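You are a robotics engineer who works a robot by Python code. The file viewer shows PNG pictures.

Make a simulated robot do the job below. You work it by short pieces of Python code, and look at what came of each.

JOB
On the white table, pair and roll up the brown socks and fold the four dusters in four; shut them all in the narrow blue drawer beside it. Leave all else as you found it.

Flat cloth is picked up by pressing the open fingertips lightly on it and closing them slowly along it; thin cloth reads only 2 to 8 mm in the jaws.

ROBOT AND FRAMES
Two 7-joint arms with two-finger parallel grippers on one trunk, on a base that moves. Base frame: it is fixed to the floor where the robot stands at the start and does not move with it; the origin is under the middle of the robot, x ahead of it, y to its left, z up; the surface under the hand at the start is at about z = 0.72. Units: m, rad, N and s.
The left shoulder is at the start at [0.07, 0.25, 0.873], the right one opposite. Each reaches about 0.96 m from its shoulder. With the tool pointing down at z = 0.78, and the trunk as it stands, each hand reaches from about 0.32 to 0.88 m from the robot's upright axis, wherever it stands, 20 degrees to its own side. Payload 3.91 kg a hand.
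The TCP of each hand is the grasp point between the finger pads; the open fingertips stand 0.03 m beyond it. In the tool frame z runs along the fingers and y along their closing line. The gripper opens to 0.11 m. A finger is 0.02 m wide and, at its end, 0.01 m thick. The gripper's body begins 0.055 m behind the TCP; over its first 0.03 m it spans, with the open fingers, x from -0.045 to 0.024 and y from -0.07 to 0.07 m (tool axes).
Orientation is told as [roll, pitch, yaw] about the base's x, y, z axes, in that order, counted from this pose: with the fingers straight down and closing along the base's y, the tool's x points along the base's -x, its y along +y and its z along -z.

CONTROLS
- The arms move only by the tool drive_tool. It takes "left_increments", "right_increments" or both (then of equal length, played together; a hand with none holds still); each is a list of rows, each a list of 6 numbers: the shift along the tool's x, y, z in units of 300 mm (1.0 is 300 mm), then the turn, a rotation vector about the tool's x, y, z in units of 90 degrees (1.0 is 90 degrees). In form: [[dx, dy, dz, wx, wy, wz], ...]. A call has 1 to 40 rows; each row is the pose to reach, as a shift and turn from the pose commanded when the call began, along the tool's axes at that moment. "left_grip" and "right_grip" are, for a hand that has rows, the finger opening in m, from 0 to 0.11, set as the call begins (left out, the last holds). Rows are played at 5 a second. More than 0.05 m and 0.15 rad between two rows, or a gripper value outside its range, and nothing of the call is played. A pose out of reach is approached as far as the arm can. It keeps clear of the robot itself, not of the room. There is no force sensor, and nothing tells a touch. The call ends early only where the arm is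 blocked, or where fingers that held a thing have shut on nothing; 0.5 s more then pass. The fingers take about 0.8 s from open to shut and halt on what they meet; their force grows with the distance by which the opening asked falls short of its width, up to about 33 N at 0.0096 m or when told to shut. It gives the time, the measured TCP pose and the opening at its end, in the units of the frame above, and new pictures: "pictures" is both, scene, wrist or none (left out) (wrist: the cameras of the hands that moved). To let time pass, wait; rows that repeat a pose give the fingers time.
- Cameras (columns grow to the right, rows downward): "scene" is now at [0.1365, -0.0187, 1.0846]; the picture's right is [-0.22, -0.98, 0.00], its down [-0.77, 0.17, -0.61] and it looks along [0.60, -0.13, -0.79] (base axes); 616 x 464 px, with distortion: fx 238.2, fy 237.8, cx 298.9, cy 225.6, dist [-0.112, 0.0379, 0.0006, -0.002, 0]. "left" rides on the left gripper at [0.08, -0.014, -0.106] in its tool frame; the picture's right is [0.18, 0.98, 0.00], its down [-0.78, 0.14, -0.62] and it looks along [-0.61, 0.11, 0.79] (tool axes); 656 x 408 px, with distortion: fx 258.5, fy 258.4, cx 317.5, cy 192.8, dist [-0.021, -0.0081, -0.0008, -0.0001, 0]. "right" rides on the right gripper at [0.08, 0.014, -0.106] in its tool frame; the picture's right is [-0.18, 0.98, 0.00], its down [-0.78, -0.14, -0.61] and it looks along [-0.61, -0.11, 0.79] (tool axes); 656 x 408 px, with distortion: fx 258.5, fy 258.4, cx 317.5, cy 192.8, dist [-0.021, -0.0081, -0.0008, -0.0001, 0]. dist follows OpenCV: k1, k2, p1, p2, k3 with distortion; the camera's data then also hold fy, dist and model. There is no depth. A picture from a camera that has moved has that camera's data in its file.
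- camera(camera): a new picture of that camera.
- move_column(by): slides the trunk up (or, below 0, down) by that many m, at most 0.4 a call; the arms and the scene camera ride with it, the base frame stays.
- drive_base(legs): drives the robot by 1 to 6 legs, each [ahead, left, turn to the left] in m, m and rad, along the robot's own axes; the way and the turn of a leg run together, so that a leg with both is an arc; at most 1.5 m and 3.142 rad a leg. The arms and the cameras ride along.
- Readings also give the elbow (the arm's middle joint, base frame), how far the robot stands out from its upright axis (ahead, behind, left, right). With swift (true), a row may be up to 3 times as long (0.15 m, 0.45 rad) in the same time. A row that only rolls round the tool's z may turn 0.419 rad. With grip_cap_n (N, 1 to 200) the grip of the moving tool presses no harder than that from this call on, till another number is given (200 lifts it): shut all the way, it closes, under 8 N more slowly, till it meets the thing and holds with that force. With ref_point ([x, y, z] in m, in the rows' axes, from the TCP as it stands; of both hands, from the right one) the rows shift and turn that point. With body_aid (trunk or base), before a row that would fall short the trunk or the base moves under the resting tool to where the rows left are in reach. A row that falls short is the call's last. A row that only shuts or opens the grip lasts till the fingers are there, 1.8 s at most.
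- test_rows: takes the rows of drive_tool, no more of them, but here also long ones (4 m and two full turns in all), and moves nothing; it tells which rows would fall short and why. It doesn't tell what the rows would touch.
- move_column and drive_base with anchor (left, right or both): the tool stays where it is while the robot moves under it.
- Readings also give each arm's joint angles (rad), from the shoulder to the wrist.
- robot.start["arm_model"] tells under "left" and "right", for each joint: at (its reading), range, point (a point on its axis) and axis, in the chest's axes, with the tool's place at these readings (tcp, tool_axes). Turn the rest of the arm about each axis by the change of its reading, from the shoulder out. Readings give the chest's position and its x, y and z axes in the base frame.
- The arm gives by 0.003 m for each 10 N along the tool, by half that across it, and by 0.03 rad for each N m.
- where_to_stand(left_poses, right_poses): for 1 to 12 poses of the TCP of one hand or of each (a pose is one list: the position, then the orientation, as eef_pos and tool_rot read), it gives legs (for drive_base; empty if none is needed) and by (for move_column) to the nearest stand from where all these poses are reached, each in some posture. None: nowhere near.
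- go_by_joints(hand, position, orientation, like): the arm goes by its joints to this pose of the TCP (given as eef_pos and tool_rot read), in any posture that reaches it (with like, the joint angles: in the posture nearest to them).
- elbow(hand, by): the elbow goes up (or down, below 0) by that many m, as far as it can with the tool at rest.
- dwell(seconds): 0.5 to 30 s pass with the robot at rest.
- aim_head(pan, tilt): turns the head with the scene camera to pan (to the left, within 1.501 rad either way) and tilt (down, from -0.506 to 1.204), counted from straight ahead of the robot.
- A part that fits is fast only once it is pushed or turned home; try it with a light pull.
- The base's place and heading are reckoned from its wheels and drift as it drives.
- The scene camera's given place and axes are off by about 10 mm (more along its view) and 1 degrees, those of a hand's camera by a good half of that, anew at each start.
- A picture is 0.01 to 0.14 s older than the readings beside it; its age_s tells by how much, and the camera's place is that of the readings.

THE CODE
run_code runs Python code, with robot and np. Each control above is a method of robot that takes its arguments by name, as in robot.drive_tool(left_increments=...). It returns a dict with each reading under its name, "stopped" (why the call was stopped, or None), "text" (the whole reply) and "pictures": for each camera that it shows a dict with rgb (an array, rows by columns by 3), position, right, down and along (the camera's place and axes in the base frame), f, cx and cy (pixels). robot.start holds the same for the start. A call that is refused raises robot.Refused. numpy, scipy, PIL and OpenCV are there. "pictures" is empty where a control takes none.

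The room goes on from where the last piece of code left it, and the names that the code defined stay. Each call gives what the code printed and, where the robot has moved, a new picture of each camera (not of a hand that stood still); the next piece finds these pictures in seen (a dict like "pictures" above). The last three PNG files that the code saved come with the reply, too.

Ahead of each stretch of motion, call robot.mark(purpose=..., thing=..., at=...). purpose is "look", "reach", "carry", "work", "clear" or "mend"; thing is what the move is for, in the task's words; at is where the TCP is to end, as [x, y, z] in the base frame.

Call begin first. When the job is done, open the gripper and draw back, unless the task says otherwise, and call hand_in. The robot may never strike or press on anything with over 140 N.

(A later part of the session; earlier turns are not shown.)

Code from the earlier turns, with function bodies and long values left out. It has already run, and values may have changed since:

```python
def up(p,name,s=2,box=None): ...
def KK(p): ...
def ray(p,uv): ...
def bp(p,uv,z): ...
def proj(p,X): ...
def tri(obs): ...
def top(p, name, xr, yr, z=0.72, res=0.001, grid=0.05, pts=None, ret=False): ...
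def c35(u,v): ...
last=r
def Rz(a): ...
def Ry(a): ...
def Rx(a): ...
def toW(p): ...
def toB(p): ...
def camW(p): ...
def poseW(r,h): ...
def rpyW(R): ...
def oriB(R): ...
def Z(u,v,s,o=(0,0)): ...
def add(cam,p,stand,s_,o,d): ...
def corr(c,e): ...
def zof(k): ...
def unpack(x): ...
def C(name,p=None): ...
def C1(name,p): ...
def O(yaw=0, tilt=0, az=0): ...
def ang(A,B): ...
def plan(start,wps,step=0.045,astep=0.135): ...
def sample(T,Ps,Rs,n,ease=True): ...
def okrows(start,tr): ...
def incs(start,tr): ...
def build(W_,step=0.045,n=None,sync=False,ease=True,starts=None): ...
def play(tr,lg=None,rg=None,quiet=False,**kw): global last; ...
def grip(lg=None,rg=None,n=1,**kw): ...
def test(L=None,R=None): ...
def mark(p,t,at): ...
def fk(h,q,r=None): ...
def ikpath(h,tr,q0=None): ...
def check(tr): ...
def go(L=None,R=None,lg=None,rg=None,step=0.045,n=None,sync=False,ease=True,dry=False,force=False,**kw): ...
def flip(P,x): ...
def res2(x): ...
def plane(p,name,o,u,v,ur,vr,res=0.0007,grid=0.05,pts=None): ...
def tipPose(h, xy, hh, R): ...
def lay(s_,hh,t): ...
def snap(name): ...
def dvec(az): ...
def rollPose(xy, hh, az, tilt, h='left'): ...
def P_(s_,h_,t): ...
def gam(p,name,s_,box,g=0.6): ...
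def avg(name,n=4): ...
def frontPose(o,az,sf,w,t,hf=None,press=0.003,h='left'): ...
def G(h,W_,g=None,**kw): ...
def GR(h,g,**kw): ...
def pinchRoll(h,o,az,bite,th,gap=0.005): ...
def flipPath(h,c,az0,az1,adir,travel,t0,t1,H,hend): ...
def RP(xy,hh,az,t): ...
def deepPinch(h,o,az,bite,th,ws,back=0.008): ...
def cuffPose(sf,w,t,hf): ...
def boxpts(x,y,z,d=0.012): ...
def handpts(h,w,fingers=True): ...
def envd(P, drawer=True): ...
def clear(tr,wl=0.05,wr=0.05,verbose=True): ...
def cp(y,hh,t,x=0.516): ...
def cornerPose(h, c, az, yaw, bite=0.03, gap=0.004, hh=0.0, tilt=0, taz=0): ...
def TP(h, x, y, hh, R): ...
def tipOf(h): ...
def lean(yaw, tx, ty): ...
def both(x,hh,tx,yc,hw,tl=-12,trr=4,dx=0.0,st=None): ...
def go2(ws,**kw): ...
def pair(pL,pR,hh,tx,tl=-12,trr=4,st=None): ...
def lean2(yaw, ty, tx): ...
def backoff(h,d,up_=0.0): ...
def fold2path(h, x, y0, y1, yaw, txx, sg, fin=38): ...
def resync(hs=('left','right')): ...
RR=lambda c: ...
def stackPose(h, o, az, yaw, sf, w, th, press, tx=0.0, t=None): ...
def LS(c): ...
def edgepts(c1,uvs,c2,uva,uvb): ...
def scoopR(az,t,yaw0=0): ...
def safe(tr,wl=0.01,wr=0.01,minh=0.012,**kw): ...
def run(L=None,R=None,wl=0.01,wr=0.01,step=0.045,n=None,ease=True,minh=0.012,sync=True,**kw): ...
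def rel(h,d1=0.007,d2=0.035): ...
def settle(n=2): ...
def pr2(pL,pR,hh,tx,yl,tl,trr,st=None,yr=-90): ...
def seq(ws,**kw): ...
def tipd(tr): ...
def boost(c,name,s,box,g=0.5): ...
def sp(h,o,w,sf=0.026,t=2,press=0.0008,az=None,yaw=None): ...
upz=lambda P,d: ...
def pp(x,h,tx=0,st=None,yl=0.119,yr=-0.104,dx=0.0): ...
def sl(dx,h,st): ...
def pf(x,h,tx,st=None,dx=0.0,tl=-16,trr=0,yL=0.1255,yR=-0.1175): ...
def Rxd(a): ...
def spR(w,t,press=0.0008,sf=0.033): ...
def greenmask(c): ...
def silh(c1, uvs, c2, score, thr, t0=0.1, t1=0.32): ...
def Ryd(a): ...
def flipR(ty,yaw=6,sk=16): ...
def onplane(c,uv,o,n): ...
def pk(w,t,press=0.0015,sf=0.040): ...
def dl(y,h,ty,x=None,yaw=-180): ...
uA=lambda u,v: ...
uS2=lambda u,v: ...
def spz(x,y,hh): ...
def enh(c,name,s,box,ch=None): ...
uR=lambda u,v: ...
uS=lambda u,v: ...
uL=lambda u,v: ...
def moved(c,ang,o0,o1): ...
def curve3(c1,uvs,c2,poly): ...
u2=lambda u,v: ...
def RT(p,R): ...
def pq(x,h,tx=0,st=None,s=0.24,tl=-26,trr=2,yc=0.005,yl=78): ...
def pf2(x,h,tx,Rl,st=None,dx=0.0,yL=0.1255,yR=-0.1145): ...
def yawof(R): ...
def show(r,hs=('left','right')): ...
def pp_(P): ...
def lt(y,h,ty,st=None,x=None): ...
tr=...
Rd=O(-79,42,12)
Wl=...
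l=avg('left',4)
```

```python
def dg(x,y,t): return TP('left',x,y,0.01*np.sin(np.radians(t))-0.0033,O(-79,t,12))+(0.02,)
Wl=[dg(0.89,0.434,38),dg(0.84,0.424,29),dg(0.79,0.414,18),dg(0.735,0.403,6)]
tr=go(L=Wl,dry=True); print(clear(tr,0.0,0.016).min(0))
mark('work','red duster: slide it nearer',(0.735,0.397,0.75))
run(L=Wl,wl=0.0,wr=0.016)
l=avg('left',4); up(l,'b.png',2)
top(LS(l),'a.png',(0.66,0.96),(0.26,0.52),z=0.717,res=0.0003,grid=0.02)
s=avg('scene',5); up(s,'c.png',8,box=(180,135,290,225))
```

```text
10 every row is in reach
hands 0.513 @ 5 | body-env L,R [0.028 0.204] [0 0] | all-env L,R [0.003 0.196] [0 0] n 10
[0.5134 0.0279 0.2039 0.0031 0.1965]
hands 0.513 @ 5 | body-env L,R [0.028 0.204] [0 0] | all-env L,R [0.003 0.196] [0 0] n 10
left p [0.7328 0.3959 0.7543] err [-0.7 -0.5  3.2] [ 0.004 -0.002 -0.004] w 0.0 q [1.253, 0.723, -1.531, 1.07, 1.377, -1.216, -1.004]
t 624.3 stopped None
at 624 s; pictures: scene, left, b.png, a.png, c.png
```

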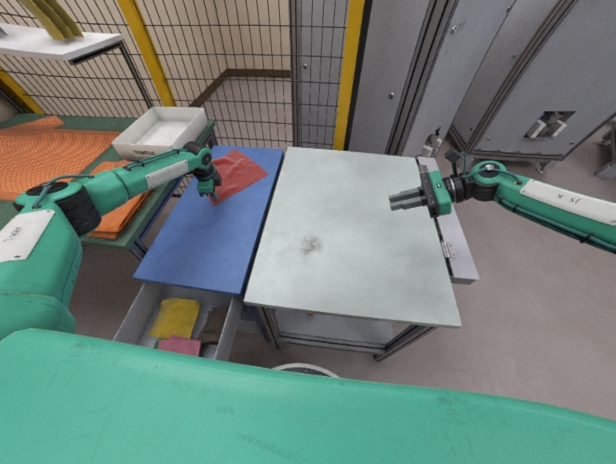

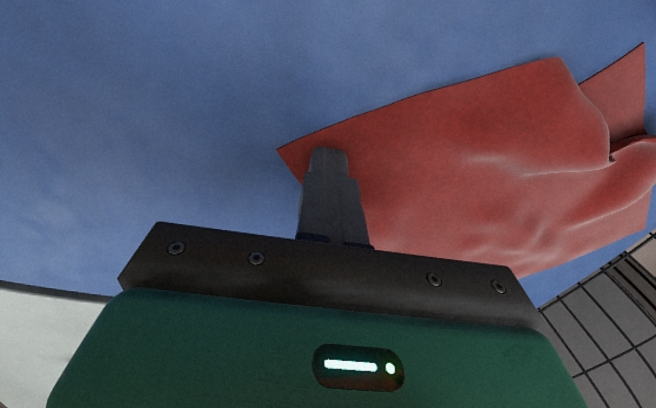

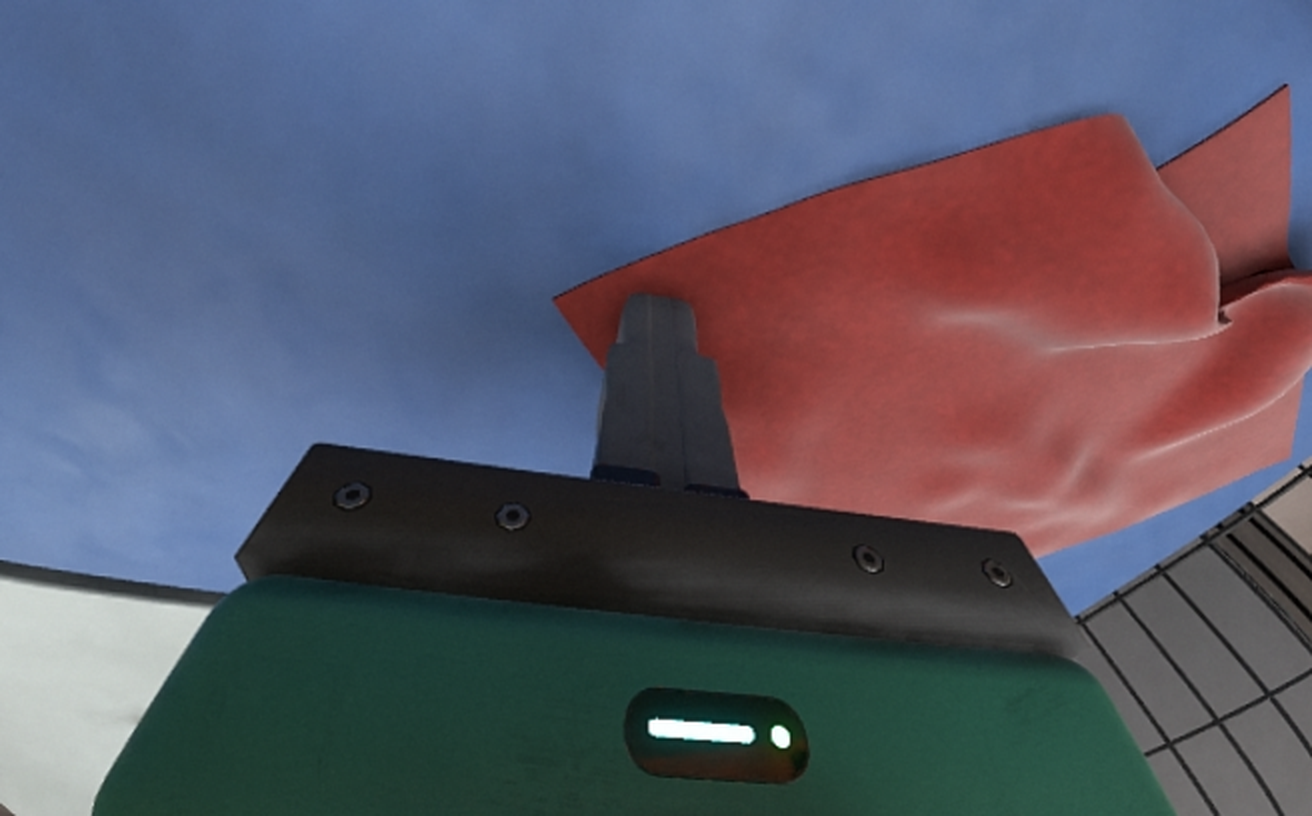

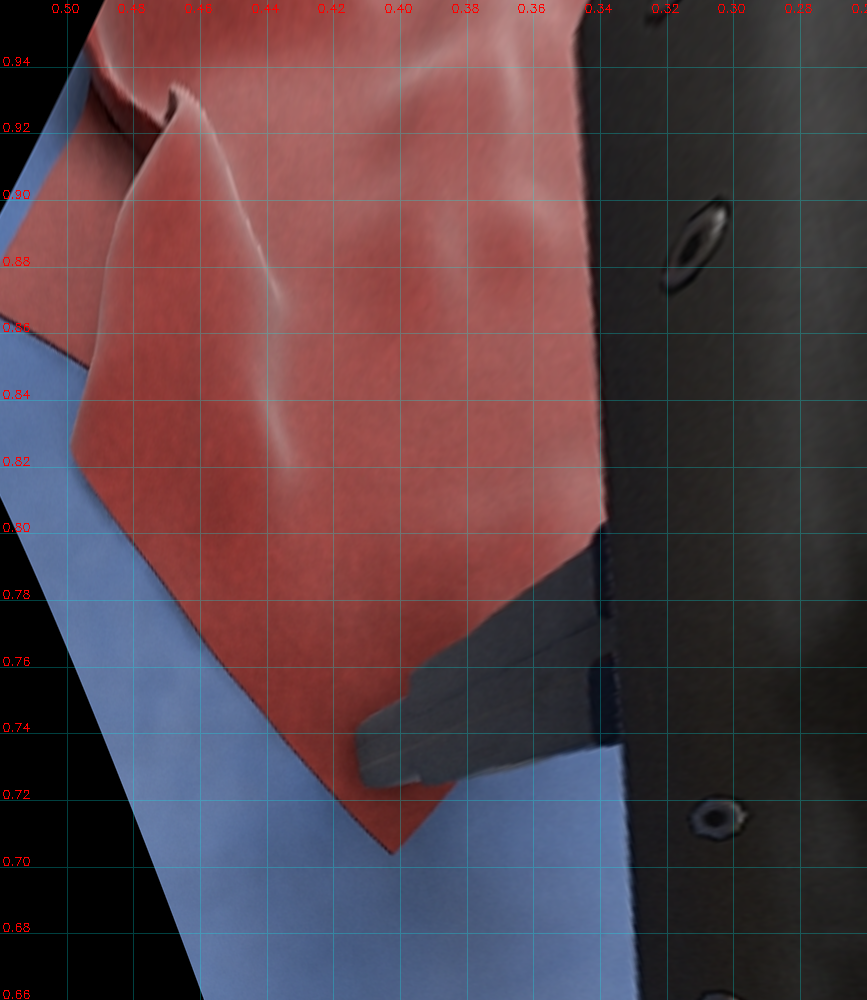

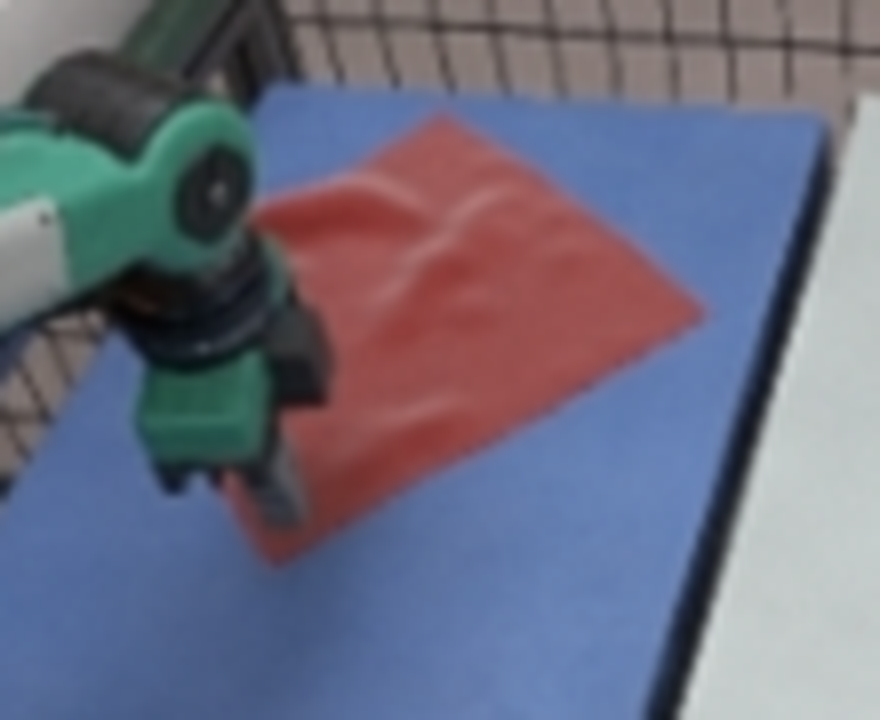

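```python
c=bp(l,(276.5,149),0.7255)[:2]; print(c)
azc=-3
cp=cornerPose('left',c+np.array([0.001,0.0015]),azc,azc-90,bite=0.031,gap=0.004,hh=-0.0025,tilt=1.5,taz=azc)
print(pp_(cp))
mark('reach','red duster: its corner',tuple(cp[0]))
go(L=[TP('left',0.732,0.403,0.012,O(-83,4,8))],n=2,quiet=True)
go(L=[upz(cp,0.012)],lg=0.035,n=3)
l=avg('left',4); up(l,'b.png',4,box=(230,60,460,240))
print(bp(l,(276.5,149),0.7255))
```

```text
[0.7058 0.3964]
([0.7202, 0.3972, 0.721], [0.03, -0.0, -1.0], -93, None)
left p [0.7184 0.3971 0.7642] err [-1.  -0.1  1.2] [ 0.005  0.002 -0.004] w 0.0352 q [1.276, 0.737, -1.546, 1.08, 1.445, -1.29, -1.267]
t 626.1 stopped None
[0.689  0.3975 0.7255]
at 626 s; pictures: scene, left, b.png
```

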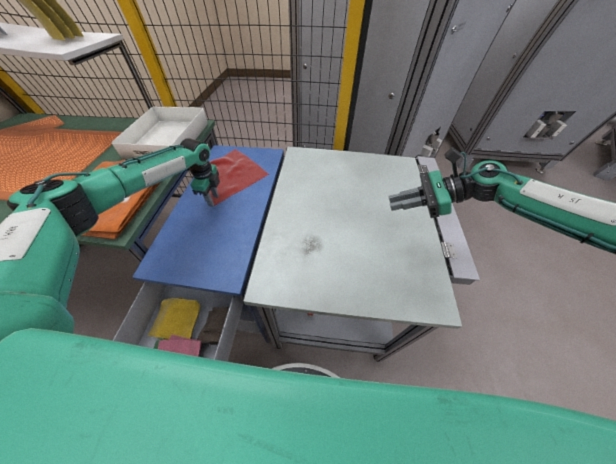

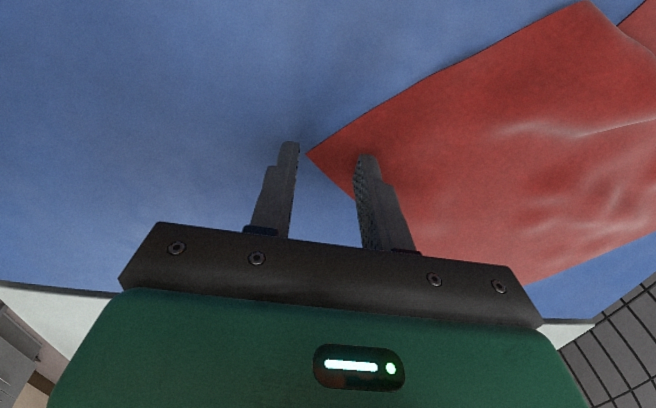

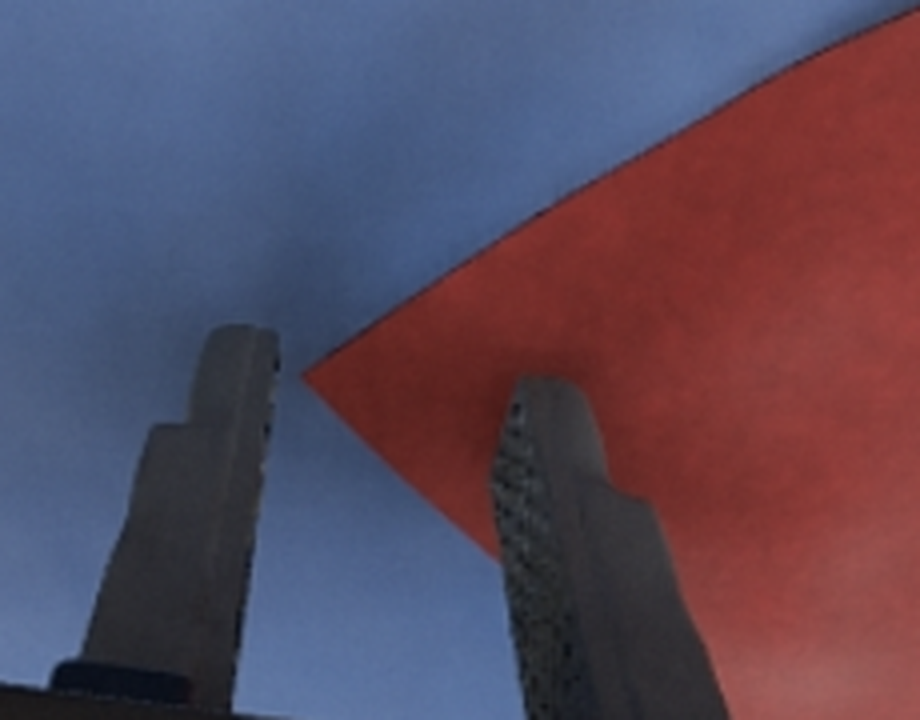

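```python
c2=bp(l,Z(301,377,4,(230,60)),0.7255)[:2]; print(c2)
cp=cornerPose('left',c2+np.array([0.001,0.0005]),azc,azc-90,bite=0.031,gap=0.004,hh=-0.0025,tilt=1.5,taz=azc)
if np.linalg.norm(c2-c)<0.004:
    go(L=[cp],n=3)
    mark('work','red duster: pinch its corner',tuple(cp[0]))
    grip(lg=0.0,grip_cap_n=20)
l=avg('left',4); up(l,'b.png',4,box=(230,60,460,240))
```

```text
[0.7067 0.3961]
left p [0.7194 0.3961 0.7532] err [-0.9  0.3  2.2] [ 0.003  0.    -0.002] w 0.0352 q [1.26, 0.723, -1.545, 1.058, 1.442, -1.272, -1.274]
t 627.1 stopped None
left p [0.7191 0.3955 0.7534] err [-1.3 -0.4  2.4] [ 0.004 -0.002 -0.002] w 0.0019 q [1.26, 0.726, -1.543, 1.063, 1.44, -1.271, -1.272]
t 628.4 stopped None
at 628 s; pictures: scene, left, b.png
```

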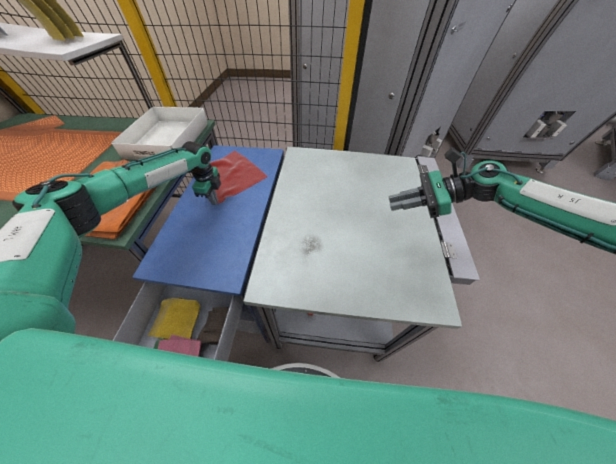

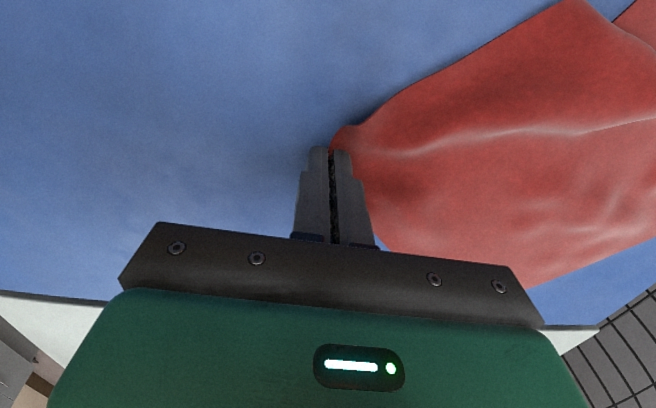

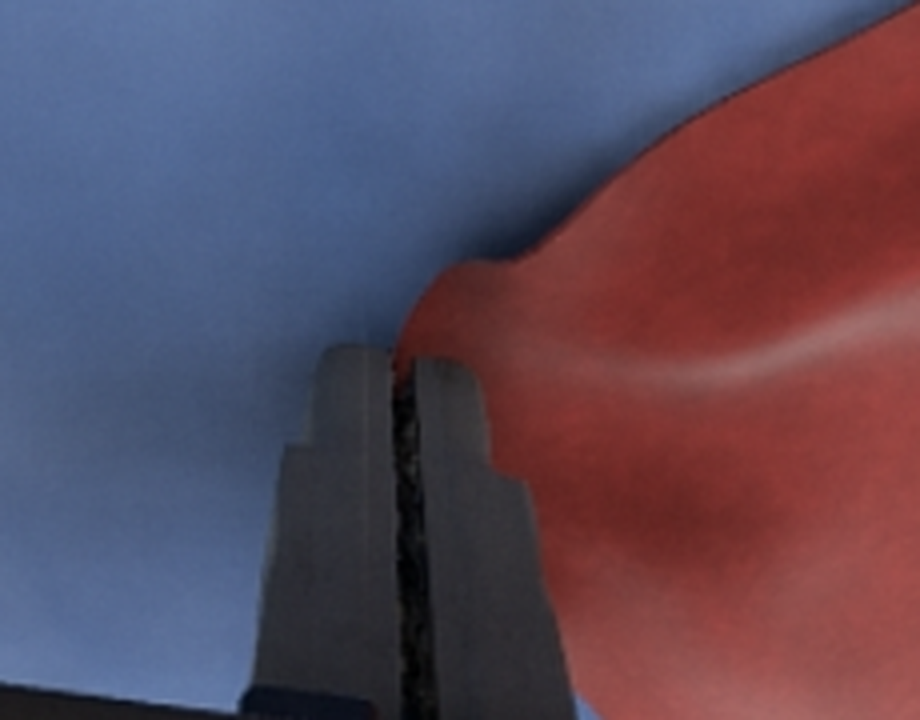

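```python
Wl=[TP('left',0.718,0.398,0.04,O(-93,0,0))+(0.025,),TP('left',0.70,0.35,0.20,O(-93,0,0))+(0.045,),TP('left',0.65,0.22,0.335,O(-93,0,0))+(0.045,),TP('left',0.575,0.055,0.36,O(-93,0,0))+(0.04,)]
mark('carry','red duster: hang it over the white table',(0.575,0.05,1.114))
run(L=Wl,wl=0.002,wr=0.016)
robot.dwell(seconds=1.0)
l=avg('left',3); up(l,'b.png',2)
r=avg('right',3); up(r,'c.png',2)
s=avg('scene',3); up(s,'a.png',6,box=(250,120,370,260))
```

```text
hands 0.258 @ 15 | body-env L,R [0.096 0.204] [0 0] | all-env L,R [0.013 0.196] [0 0] n 16
left p [0.5749 0.0479 1.1133] err [-1.7 -1.1 -0.2] [ 0.005  0.002 -0.004] w 0.0019 q [1.792, 0.4, -1.442, 1.616, 1.784, -1.775, -0.375]
t 632.6 stopped None
at 640 s; pictures: scene, left, b.png, c.png, a.png
```

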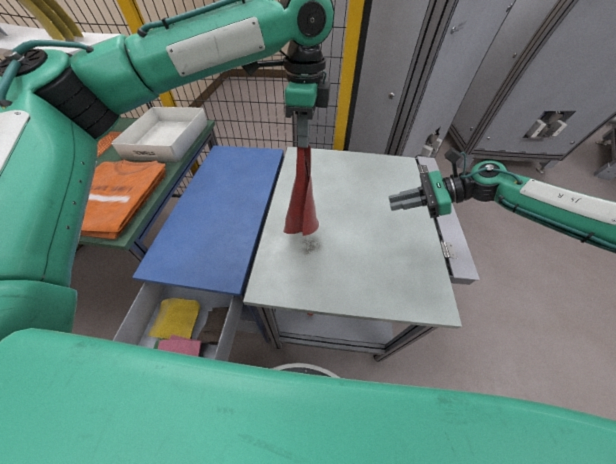

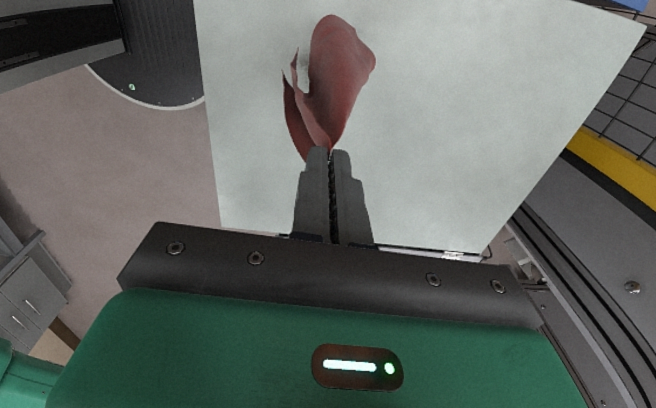

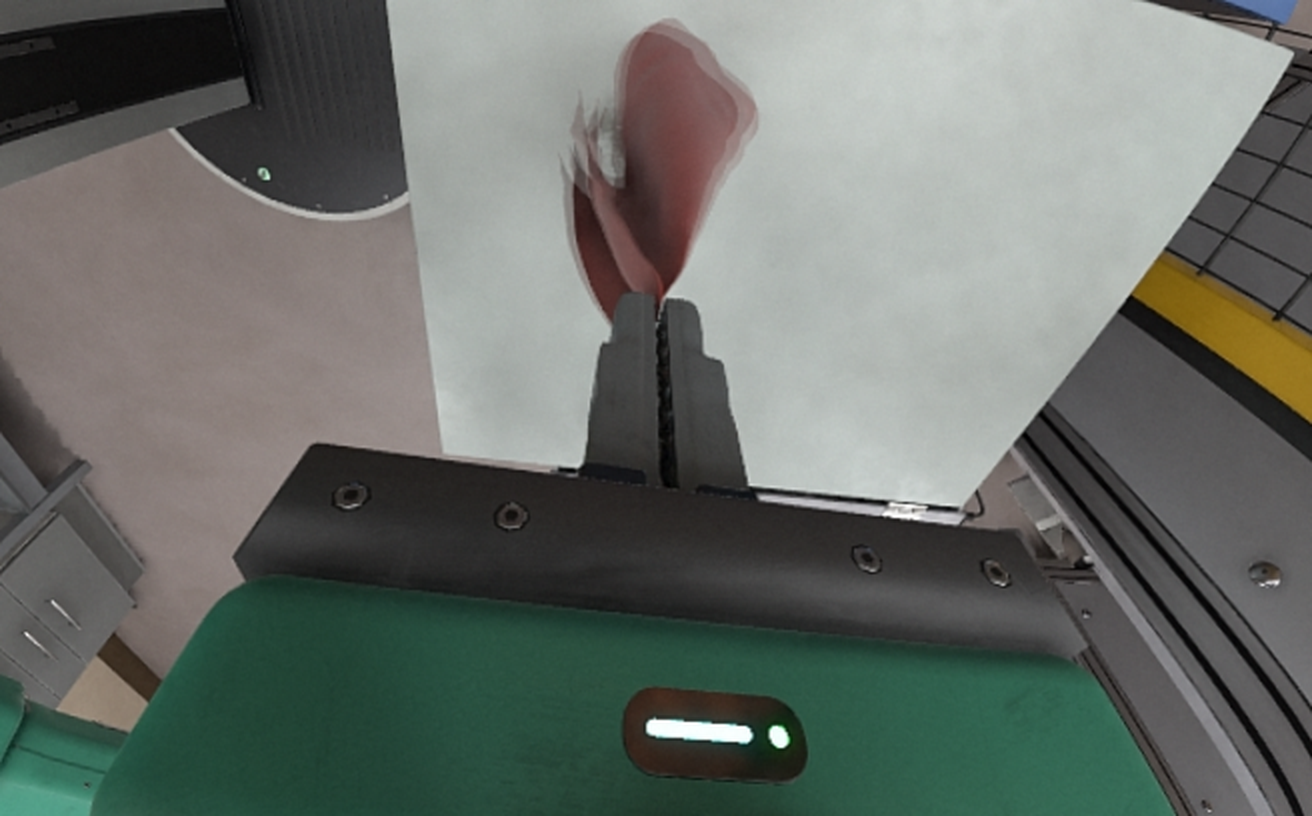

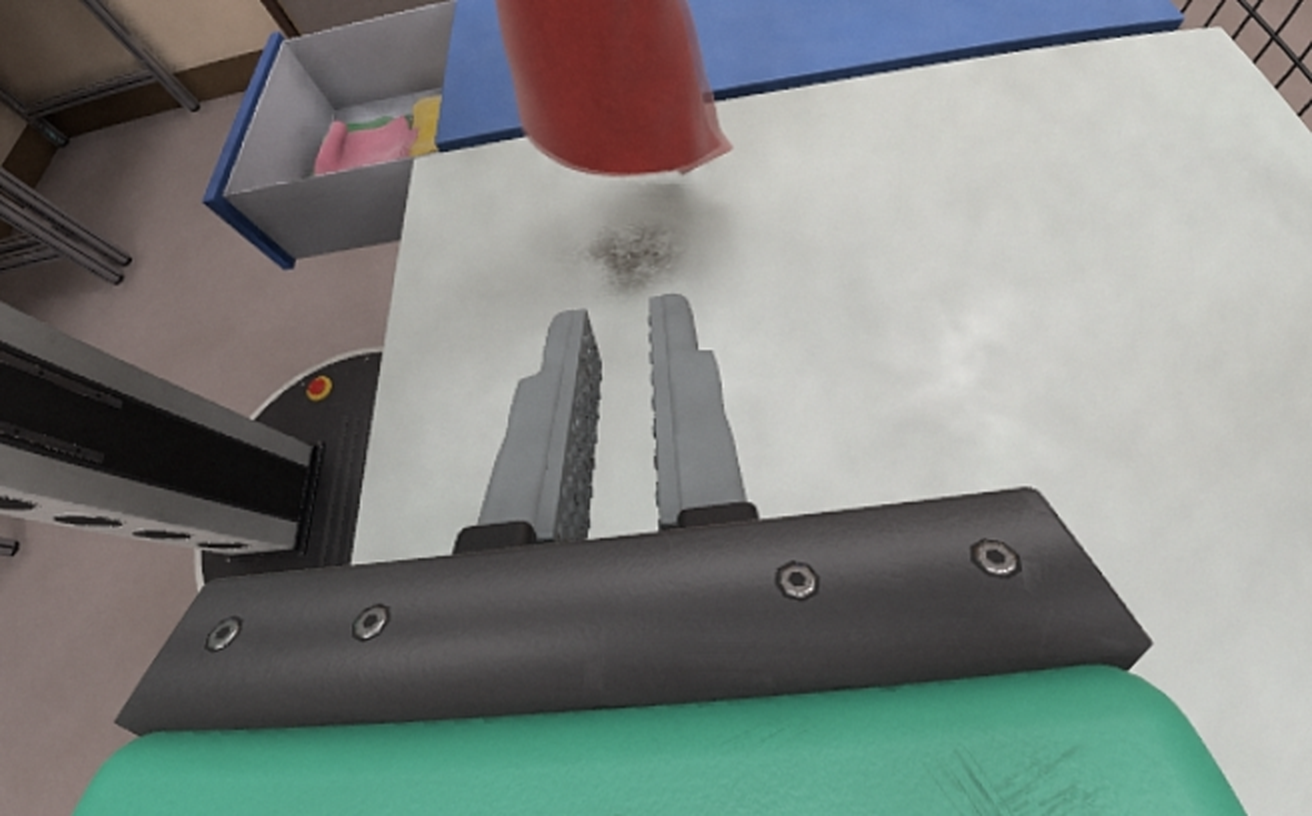

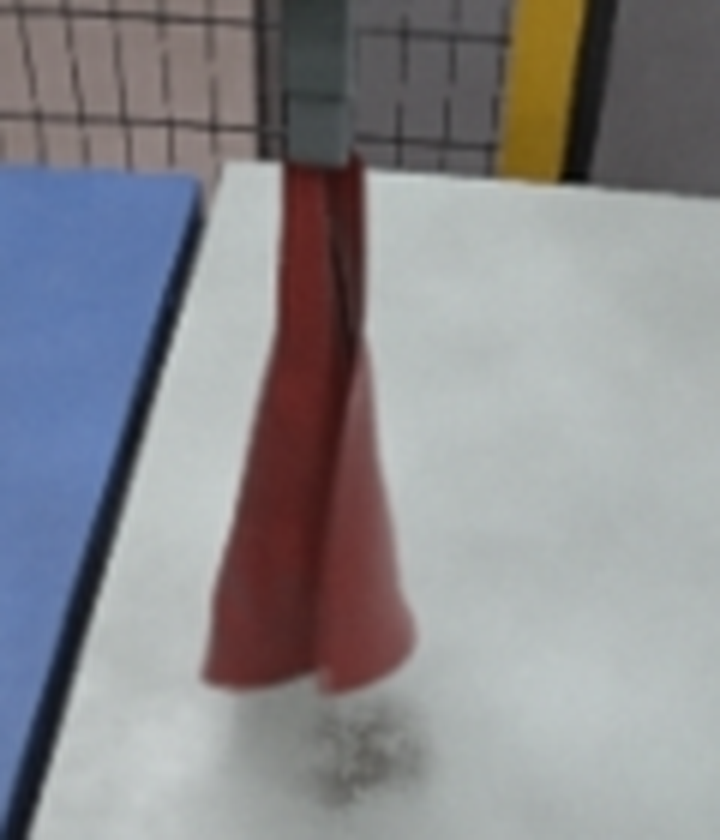

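```python
l=snap('left'); r=snap('right'); s=snap('scene'); l2=snap('left')
print(np.abs(l['rgb'].astype(float)-l2['rgb']).mean())
up(l2,'b.png',6,box=(250,0,410,170))
up(s,'a.png',7,box=(260,130,350,250))
up(r,'c.png',4,box=(220,0,400,120))
```

```text
3.5008120117965884
at 640 s; pictures: b.png, a.png, c.png
```

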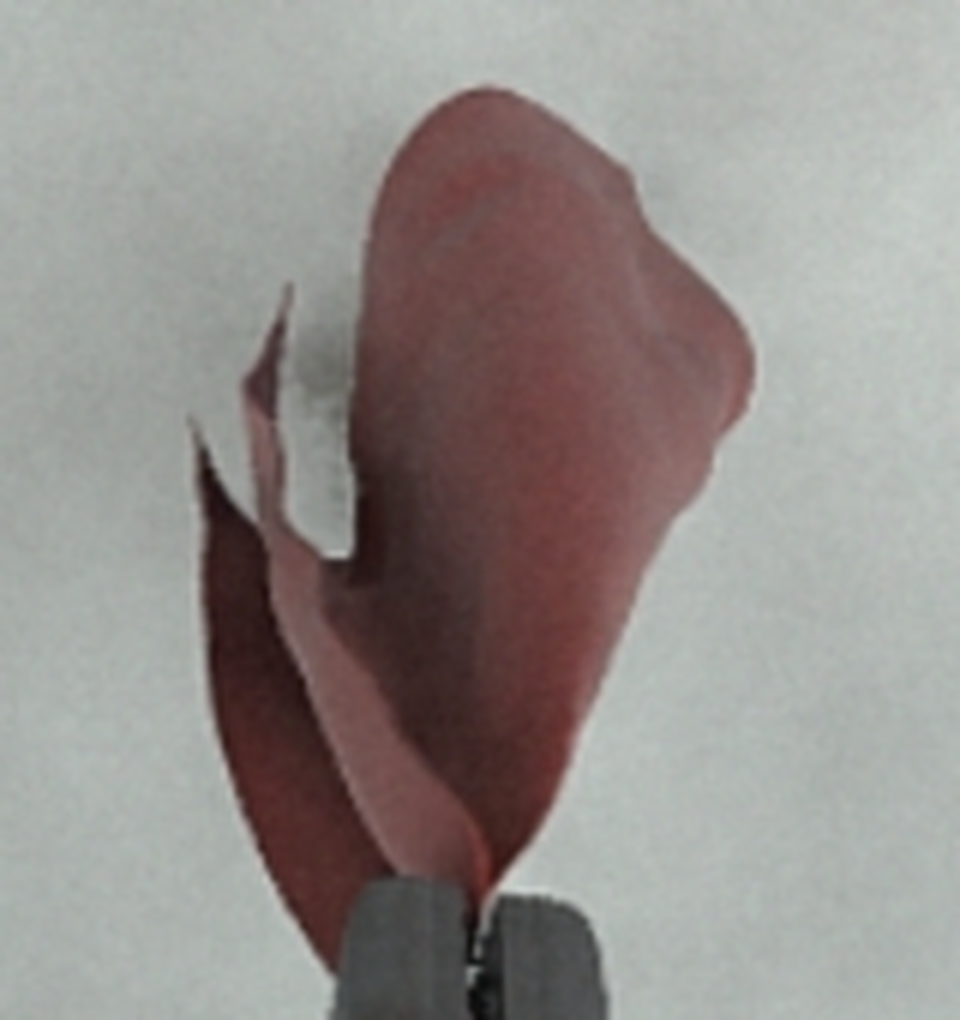

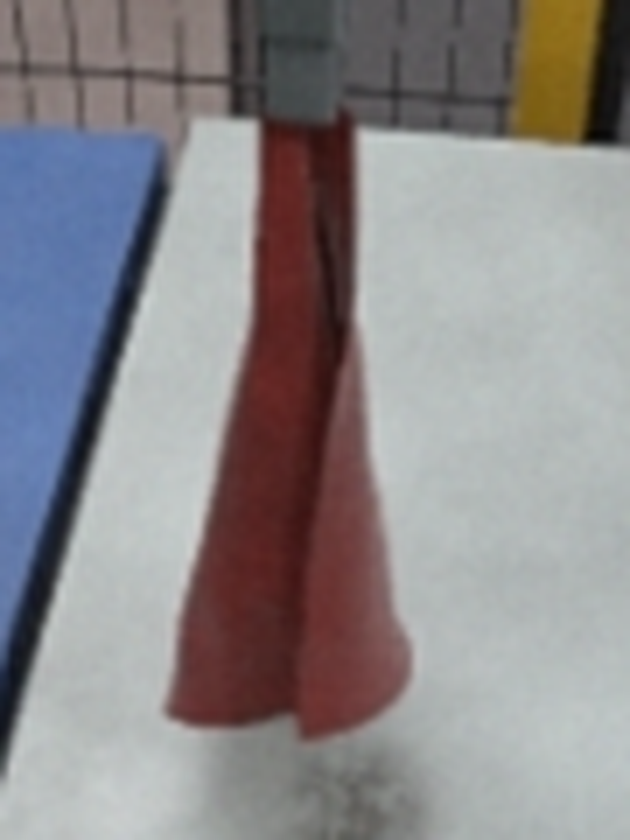

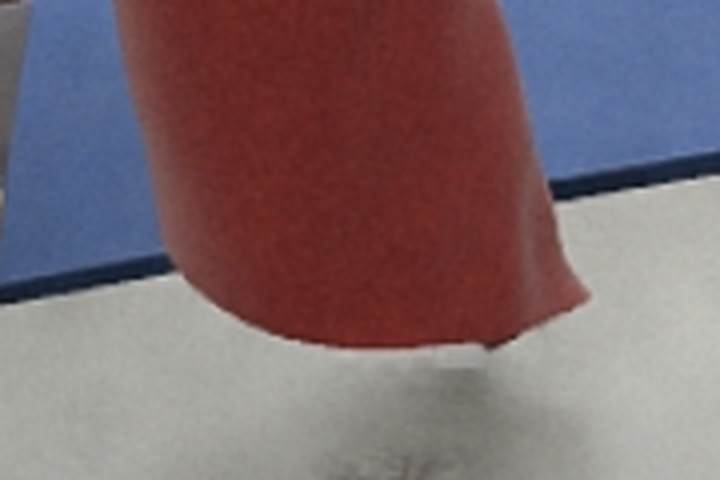

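```python
Wl=[TP('left',0.572,0.058,0.36,O(-8,0,0))+(0.04,),TP('left',0.57,0.06,0.36,O(76,0,0))+(0.04,)]
tr=go(L=Wl,dry=True)
mark('work','red duster: turn a corner toward the right hand',(0.57,0.055,1.114))
run(L=Wl,wl=0.002,wr=0.016)
robot.dwell(seconds=1.5)
```

```text
23 every row is in reach
hands 0.231 @ 7 | body-env L,R [0.452 0.204] [0 0] | all-env L,R [0.367 0.196] [0 0] n 23
left p [0.5695 0.0528 1.1141] err [-2.1 -1.2  0.6] [ 0.004 -0.002 -0.001] w 0.0019 q [1.988, 0.417, -1.695, 1.642, 1.946, -1.592, 2.531]
t 645.1 stopped None
at 647 s; pictures: scene, left
```

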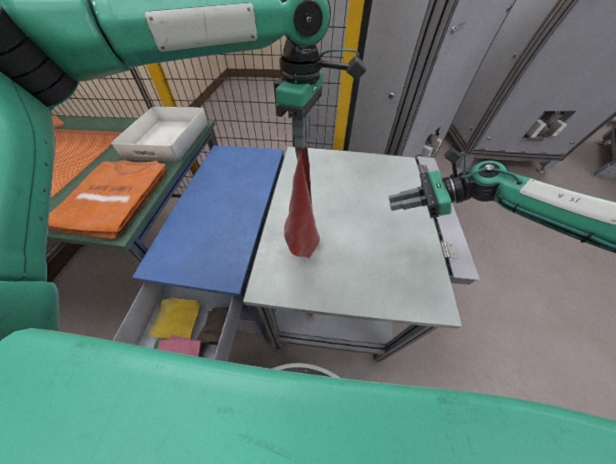

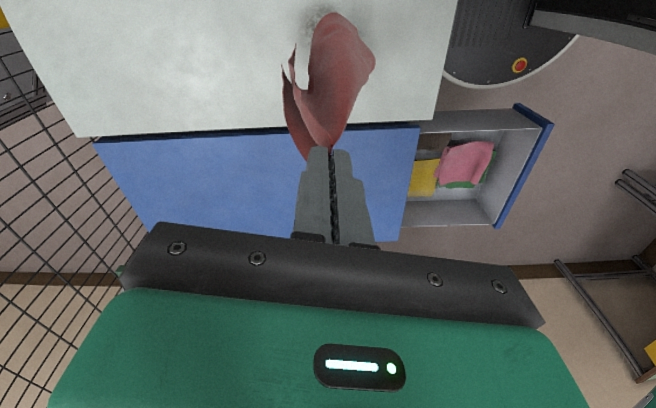

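```python
l=snap('left'); r=snap('right'); s=snap('scene')
up(l,'b.png',6,box=(250,0,410,170))
up(s,'a.png',7,box=(260,130,350,250))
up(r,'c.png',5,box=(220,0,400,150))
```

```text
at 647 s; pictures: b.png, a.png, c.png
```

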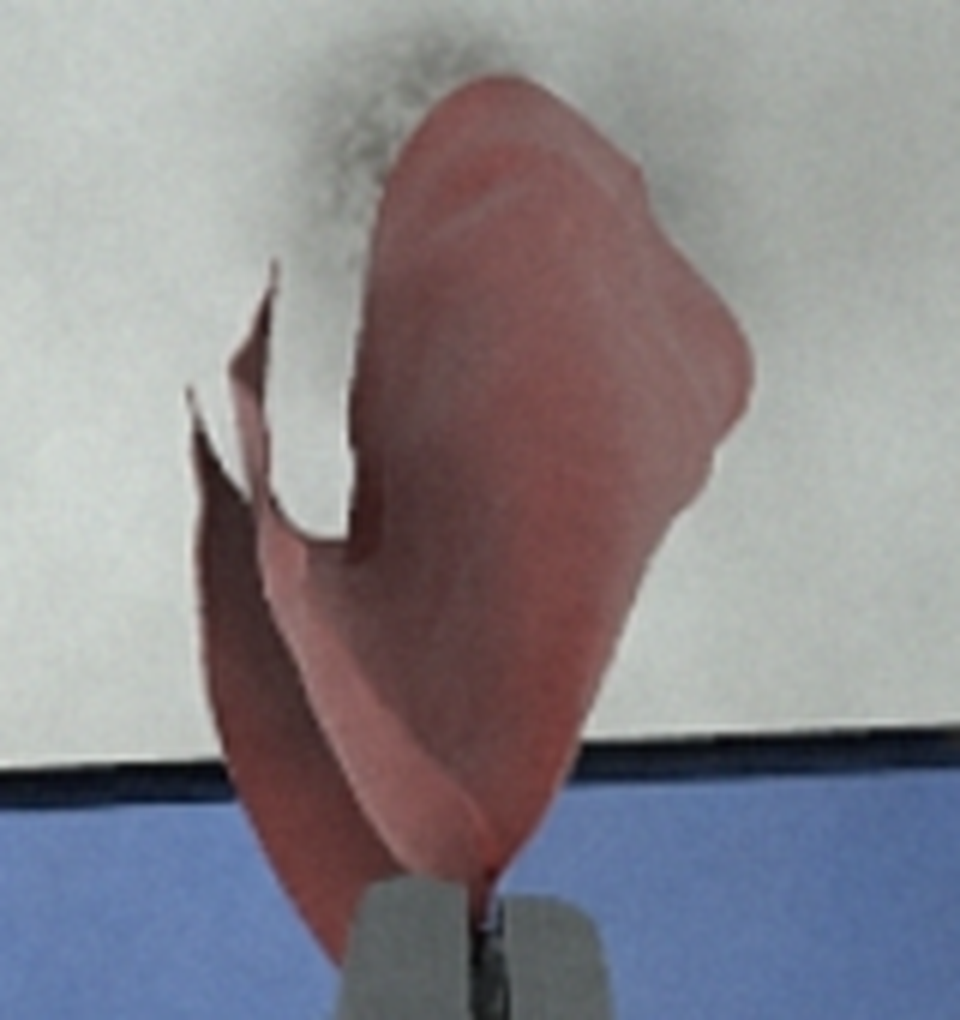

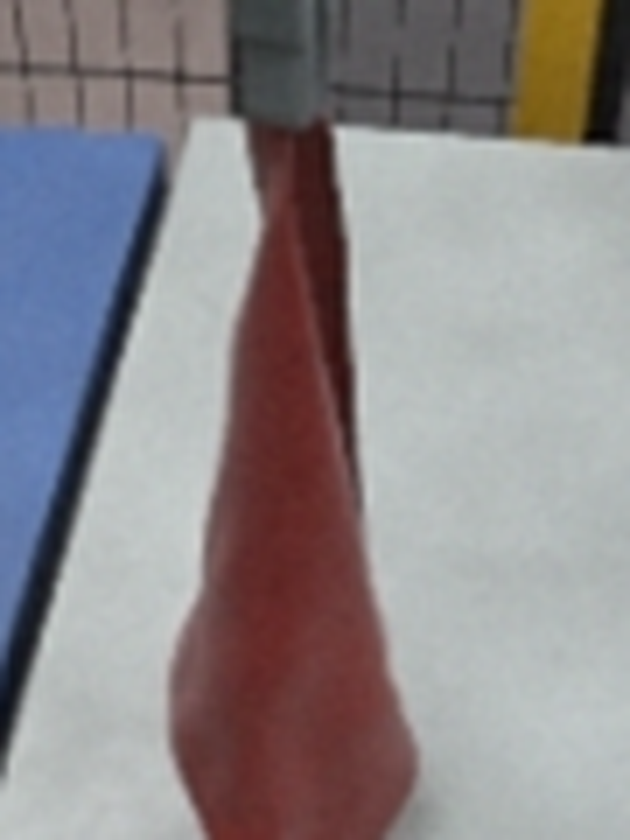

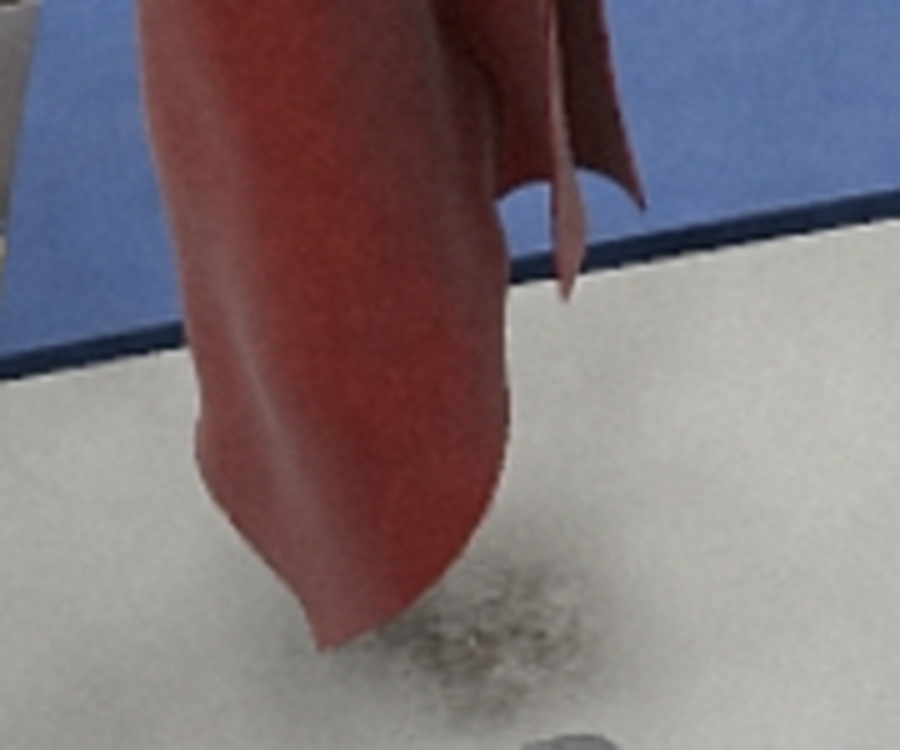

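```python
Ls=LS(l)
Dc=tri([(Ls,Z(275,260,6,(250,0))),(r,Z(566,302,5,(220,0)))]); print('D',Dc)
Bc=tri([(Ls,Z(188,388,6,(250,0))),(r,Z(646,211,5,(220,0)))]); print('B',Bc)
print('kink',tri([(Ls,Z(230,372,6,(250,0))),(r,Z(585,225,5,(220,0)))]))
print('bottom',tri([(Ls,Z(640,170,6,(250,0))),(r,Z(322,650,5,(220,0)))]))
zD=Dc[0][2]
for nm,uv in (('lobe',(375,250)),('lobe2',(350,420)),('U',(320,540)),('lobe front',(500,75)),('Dmid',(268,480))):
    print(nm,[np.round(bp(Ls,Z(*uv,6,(250,0)),z_),3) for z_ in (zD-0.03,zD,zD+0.03)])
print(pp_(RT(np.array([0.6,0.03,0.84]),O(-98,72,82))))
```

```text
D (array([0.6066, 0.0265, 0.8305]), [array([-2.6,  0.4]), array([-2.7,  0.9])])
B (array([0.629 , 0.0498, 0.8334]), [array([-2.8,  0.3]), array([-3.,  1.])])
kink (array([0.6163, 0.0468, 0.8354]), [array([-0.8,  0.1]), array([-0.9,  0.3])])
bottom (array([0.5163, 0.0259, 0.7222]), [array([-1.6,  0.5]), array([-1.5,  0.4])])
lobe [array([0.583, 0.03 , 0.801]), array([0.582, 0.026, 0.831]), array([0.581, 0.022, 0.861])]
lobe2 [array([0.592, 0.066, 0.801]), array([0.59 , 0.059, 0.831]), array([0.588, 0.053, 0.861])]
U [array([0.602, 0.094, 0.801]), array([0.599, 0.085, 0.831]), array([0.597, 0.077, 0.861])]
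lobe front [array([ 0.553, -0.002,  0.801]), array([ 0.554, -0.004,  0.831]), array([ 0.555, -0.005,  0.861])]
Dmid [array([0.614, 0.078, 0.801]), array([0.61 , 0.071, 0.831]), array([0.607, 0.064, 0.861])]
([0.601, 0.03, 0.838], [0.13, 0.94, -0.31], -98, None)
at 647 s; pictures: none, as the robot has not moved
```

```python
Rg_=O(-96,72,84)
Dp=Dc[0].copy()
tipg=Dp+0.015*Rg_[:,2]+0.012*Rg_[:,0]
pre_=RT(tipg-0.045*Rg_[:,2],Rg_)
mark('reach','red duster: second corner',tuple(RT(tipg,Rg_)[0]))
run(R=[RT(tipg-0.11*Rg_[:,2]+np.array([0,0,0.005]),O(-94,69,86))+(0.04,),pre_+(0.025,)],rg=0.022,wl=0.002,wr=0.022)
l=snap('left'); r=snap('right')
up(l,'b.png',6,box=(230,0,390,150))
up(r,'c.png',5,box=(220,20,400,200))
```

```text
hands 0.161 @ 6 | body-env L,R [0.452 0.117] [0 6] | all-env L,R [0.367 0.117] [0 6] n 7
right p [ 0.6016 -0.0262  0.8605] err [-0.4  0.4  2. ] [ 0.001 -0.008 -0.003] w 0.0218 q [1.168, 0.698, -1.581, 1.642, -0.548, 0.457, -1.503]
t 648.8 stopped None
at 650 s; pictures: scene, right, b.png, c.png
```

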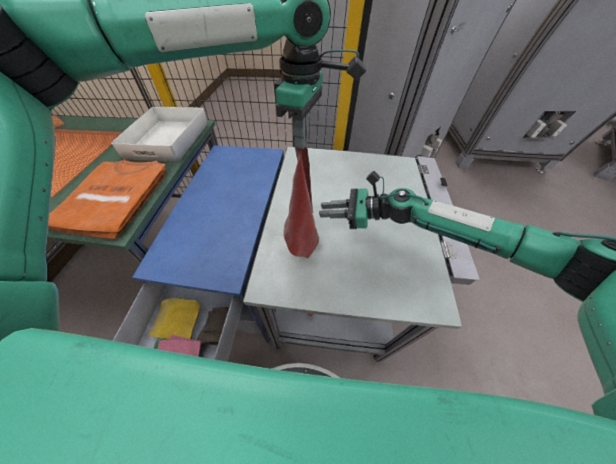

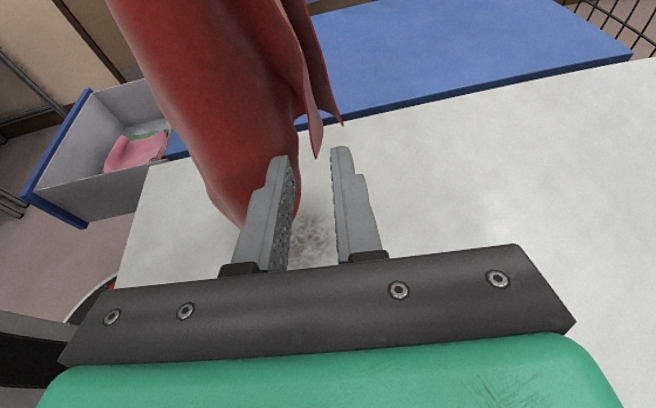

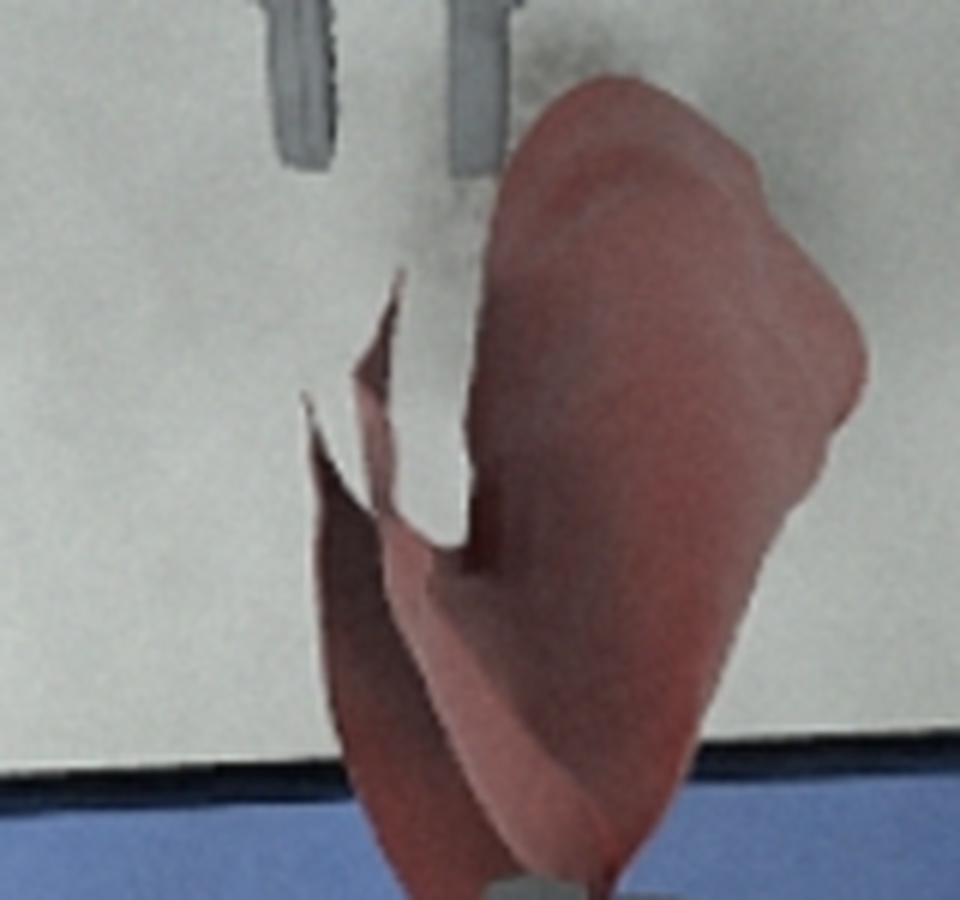

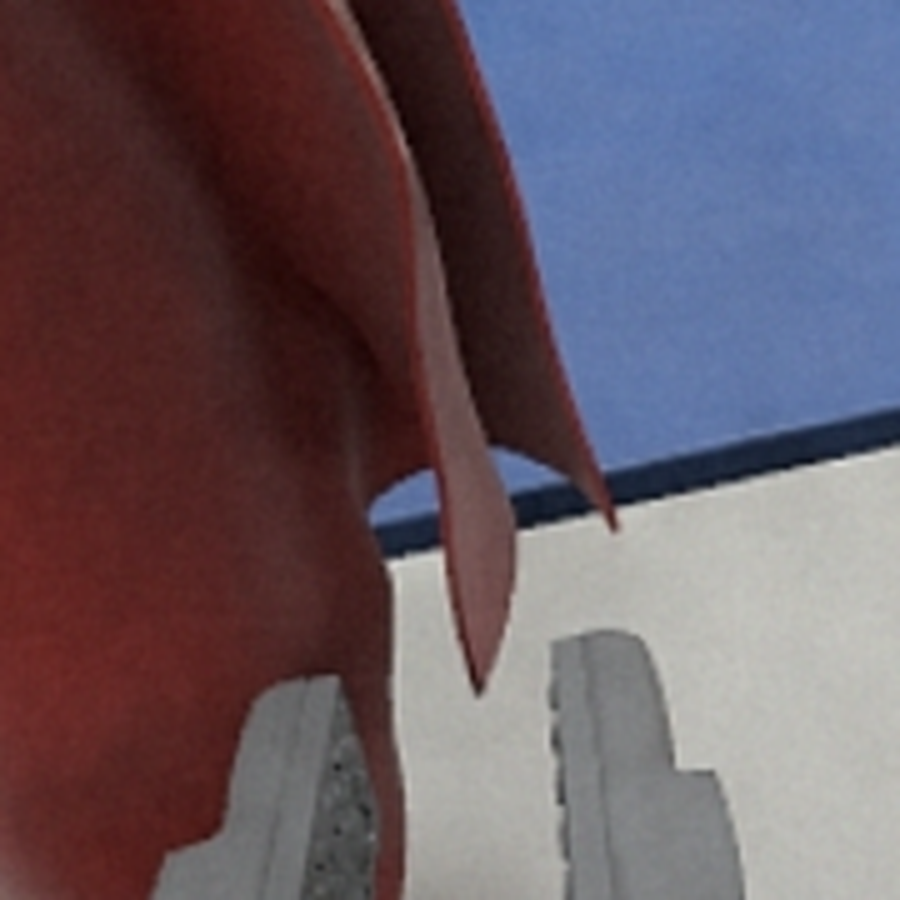

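```python
Ls=LS(l)
Dc2=tri([(Ls,Z(402,268,6,(230,0))),(r,Z(479,697,5,(220,20)))]); print('D',Dc2)
Rp_,RR_=poseW(last,'right')
Dr=onplane(r,Z(479,697,5,(220,20)),Dc2[0],np.array([0,0,1.0])); print('right-only',Dr, 'in tool',RR_.T@(Dr-Rp_))
tipg=np.array([0.6095,Dc2[0][1],Dc2[0][2]])+0.015*Rg_[:,2]+0.012*Rg_[:,0]-np.array([0,0,0.002])
print(tipg)
run(R=[RT(tipg,Rg_)+(0.015,)],wl=0.002,wr=0.022)
l=snap('left'); r=snap('right')
up(l,'b.png',6,box=(230,0,390,150))
up(r,'c.png',5,box=(220,70,400,250))
```

```text
D (array([0.6051, 0.0295, 0.8244]), [array([-1.9,  0.5]), array([-3.3,  1.5])])
right-only [0.6076 0.0302 0.8244] in tool [-0.0169 -0.0004  0.065 ]
[0.6114 0.0474 0.8292]
hands 0.147 @ 4 | body-env L,R [0.452 0.095] [0 4] | all-env L,R [0.367 0.095] [0 4] n 5
right p [0.609  0.0189 0.8395] err [-0.4 -0.2  3. ] [ 0.001 -0.008 -0.002] w 0.0218 q [1.155, 0.585, -1.607, 1.562, -0.534, 0.414, -1.525]
t 651.0 stopped None
at 652 s; pictures: scene, right, b.png, c.png
```

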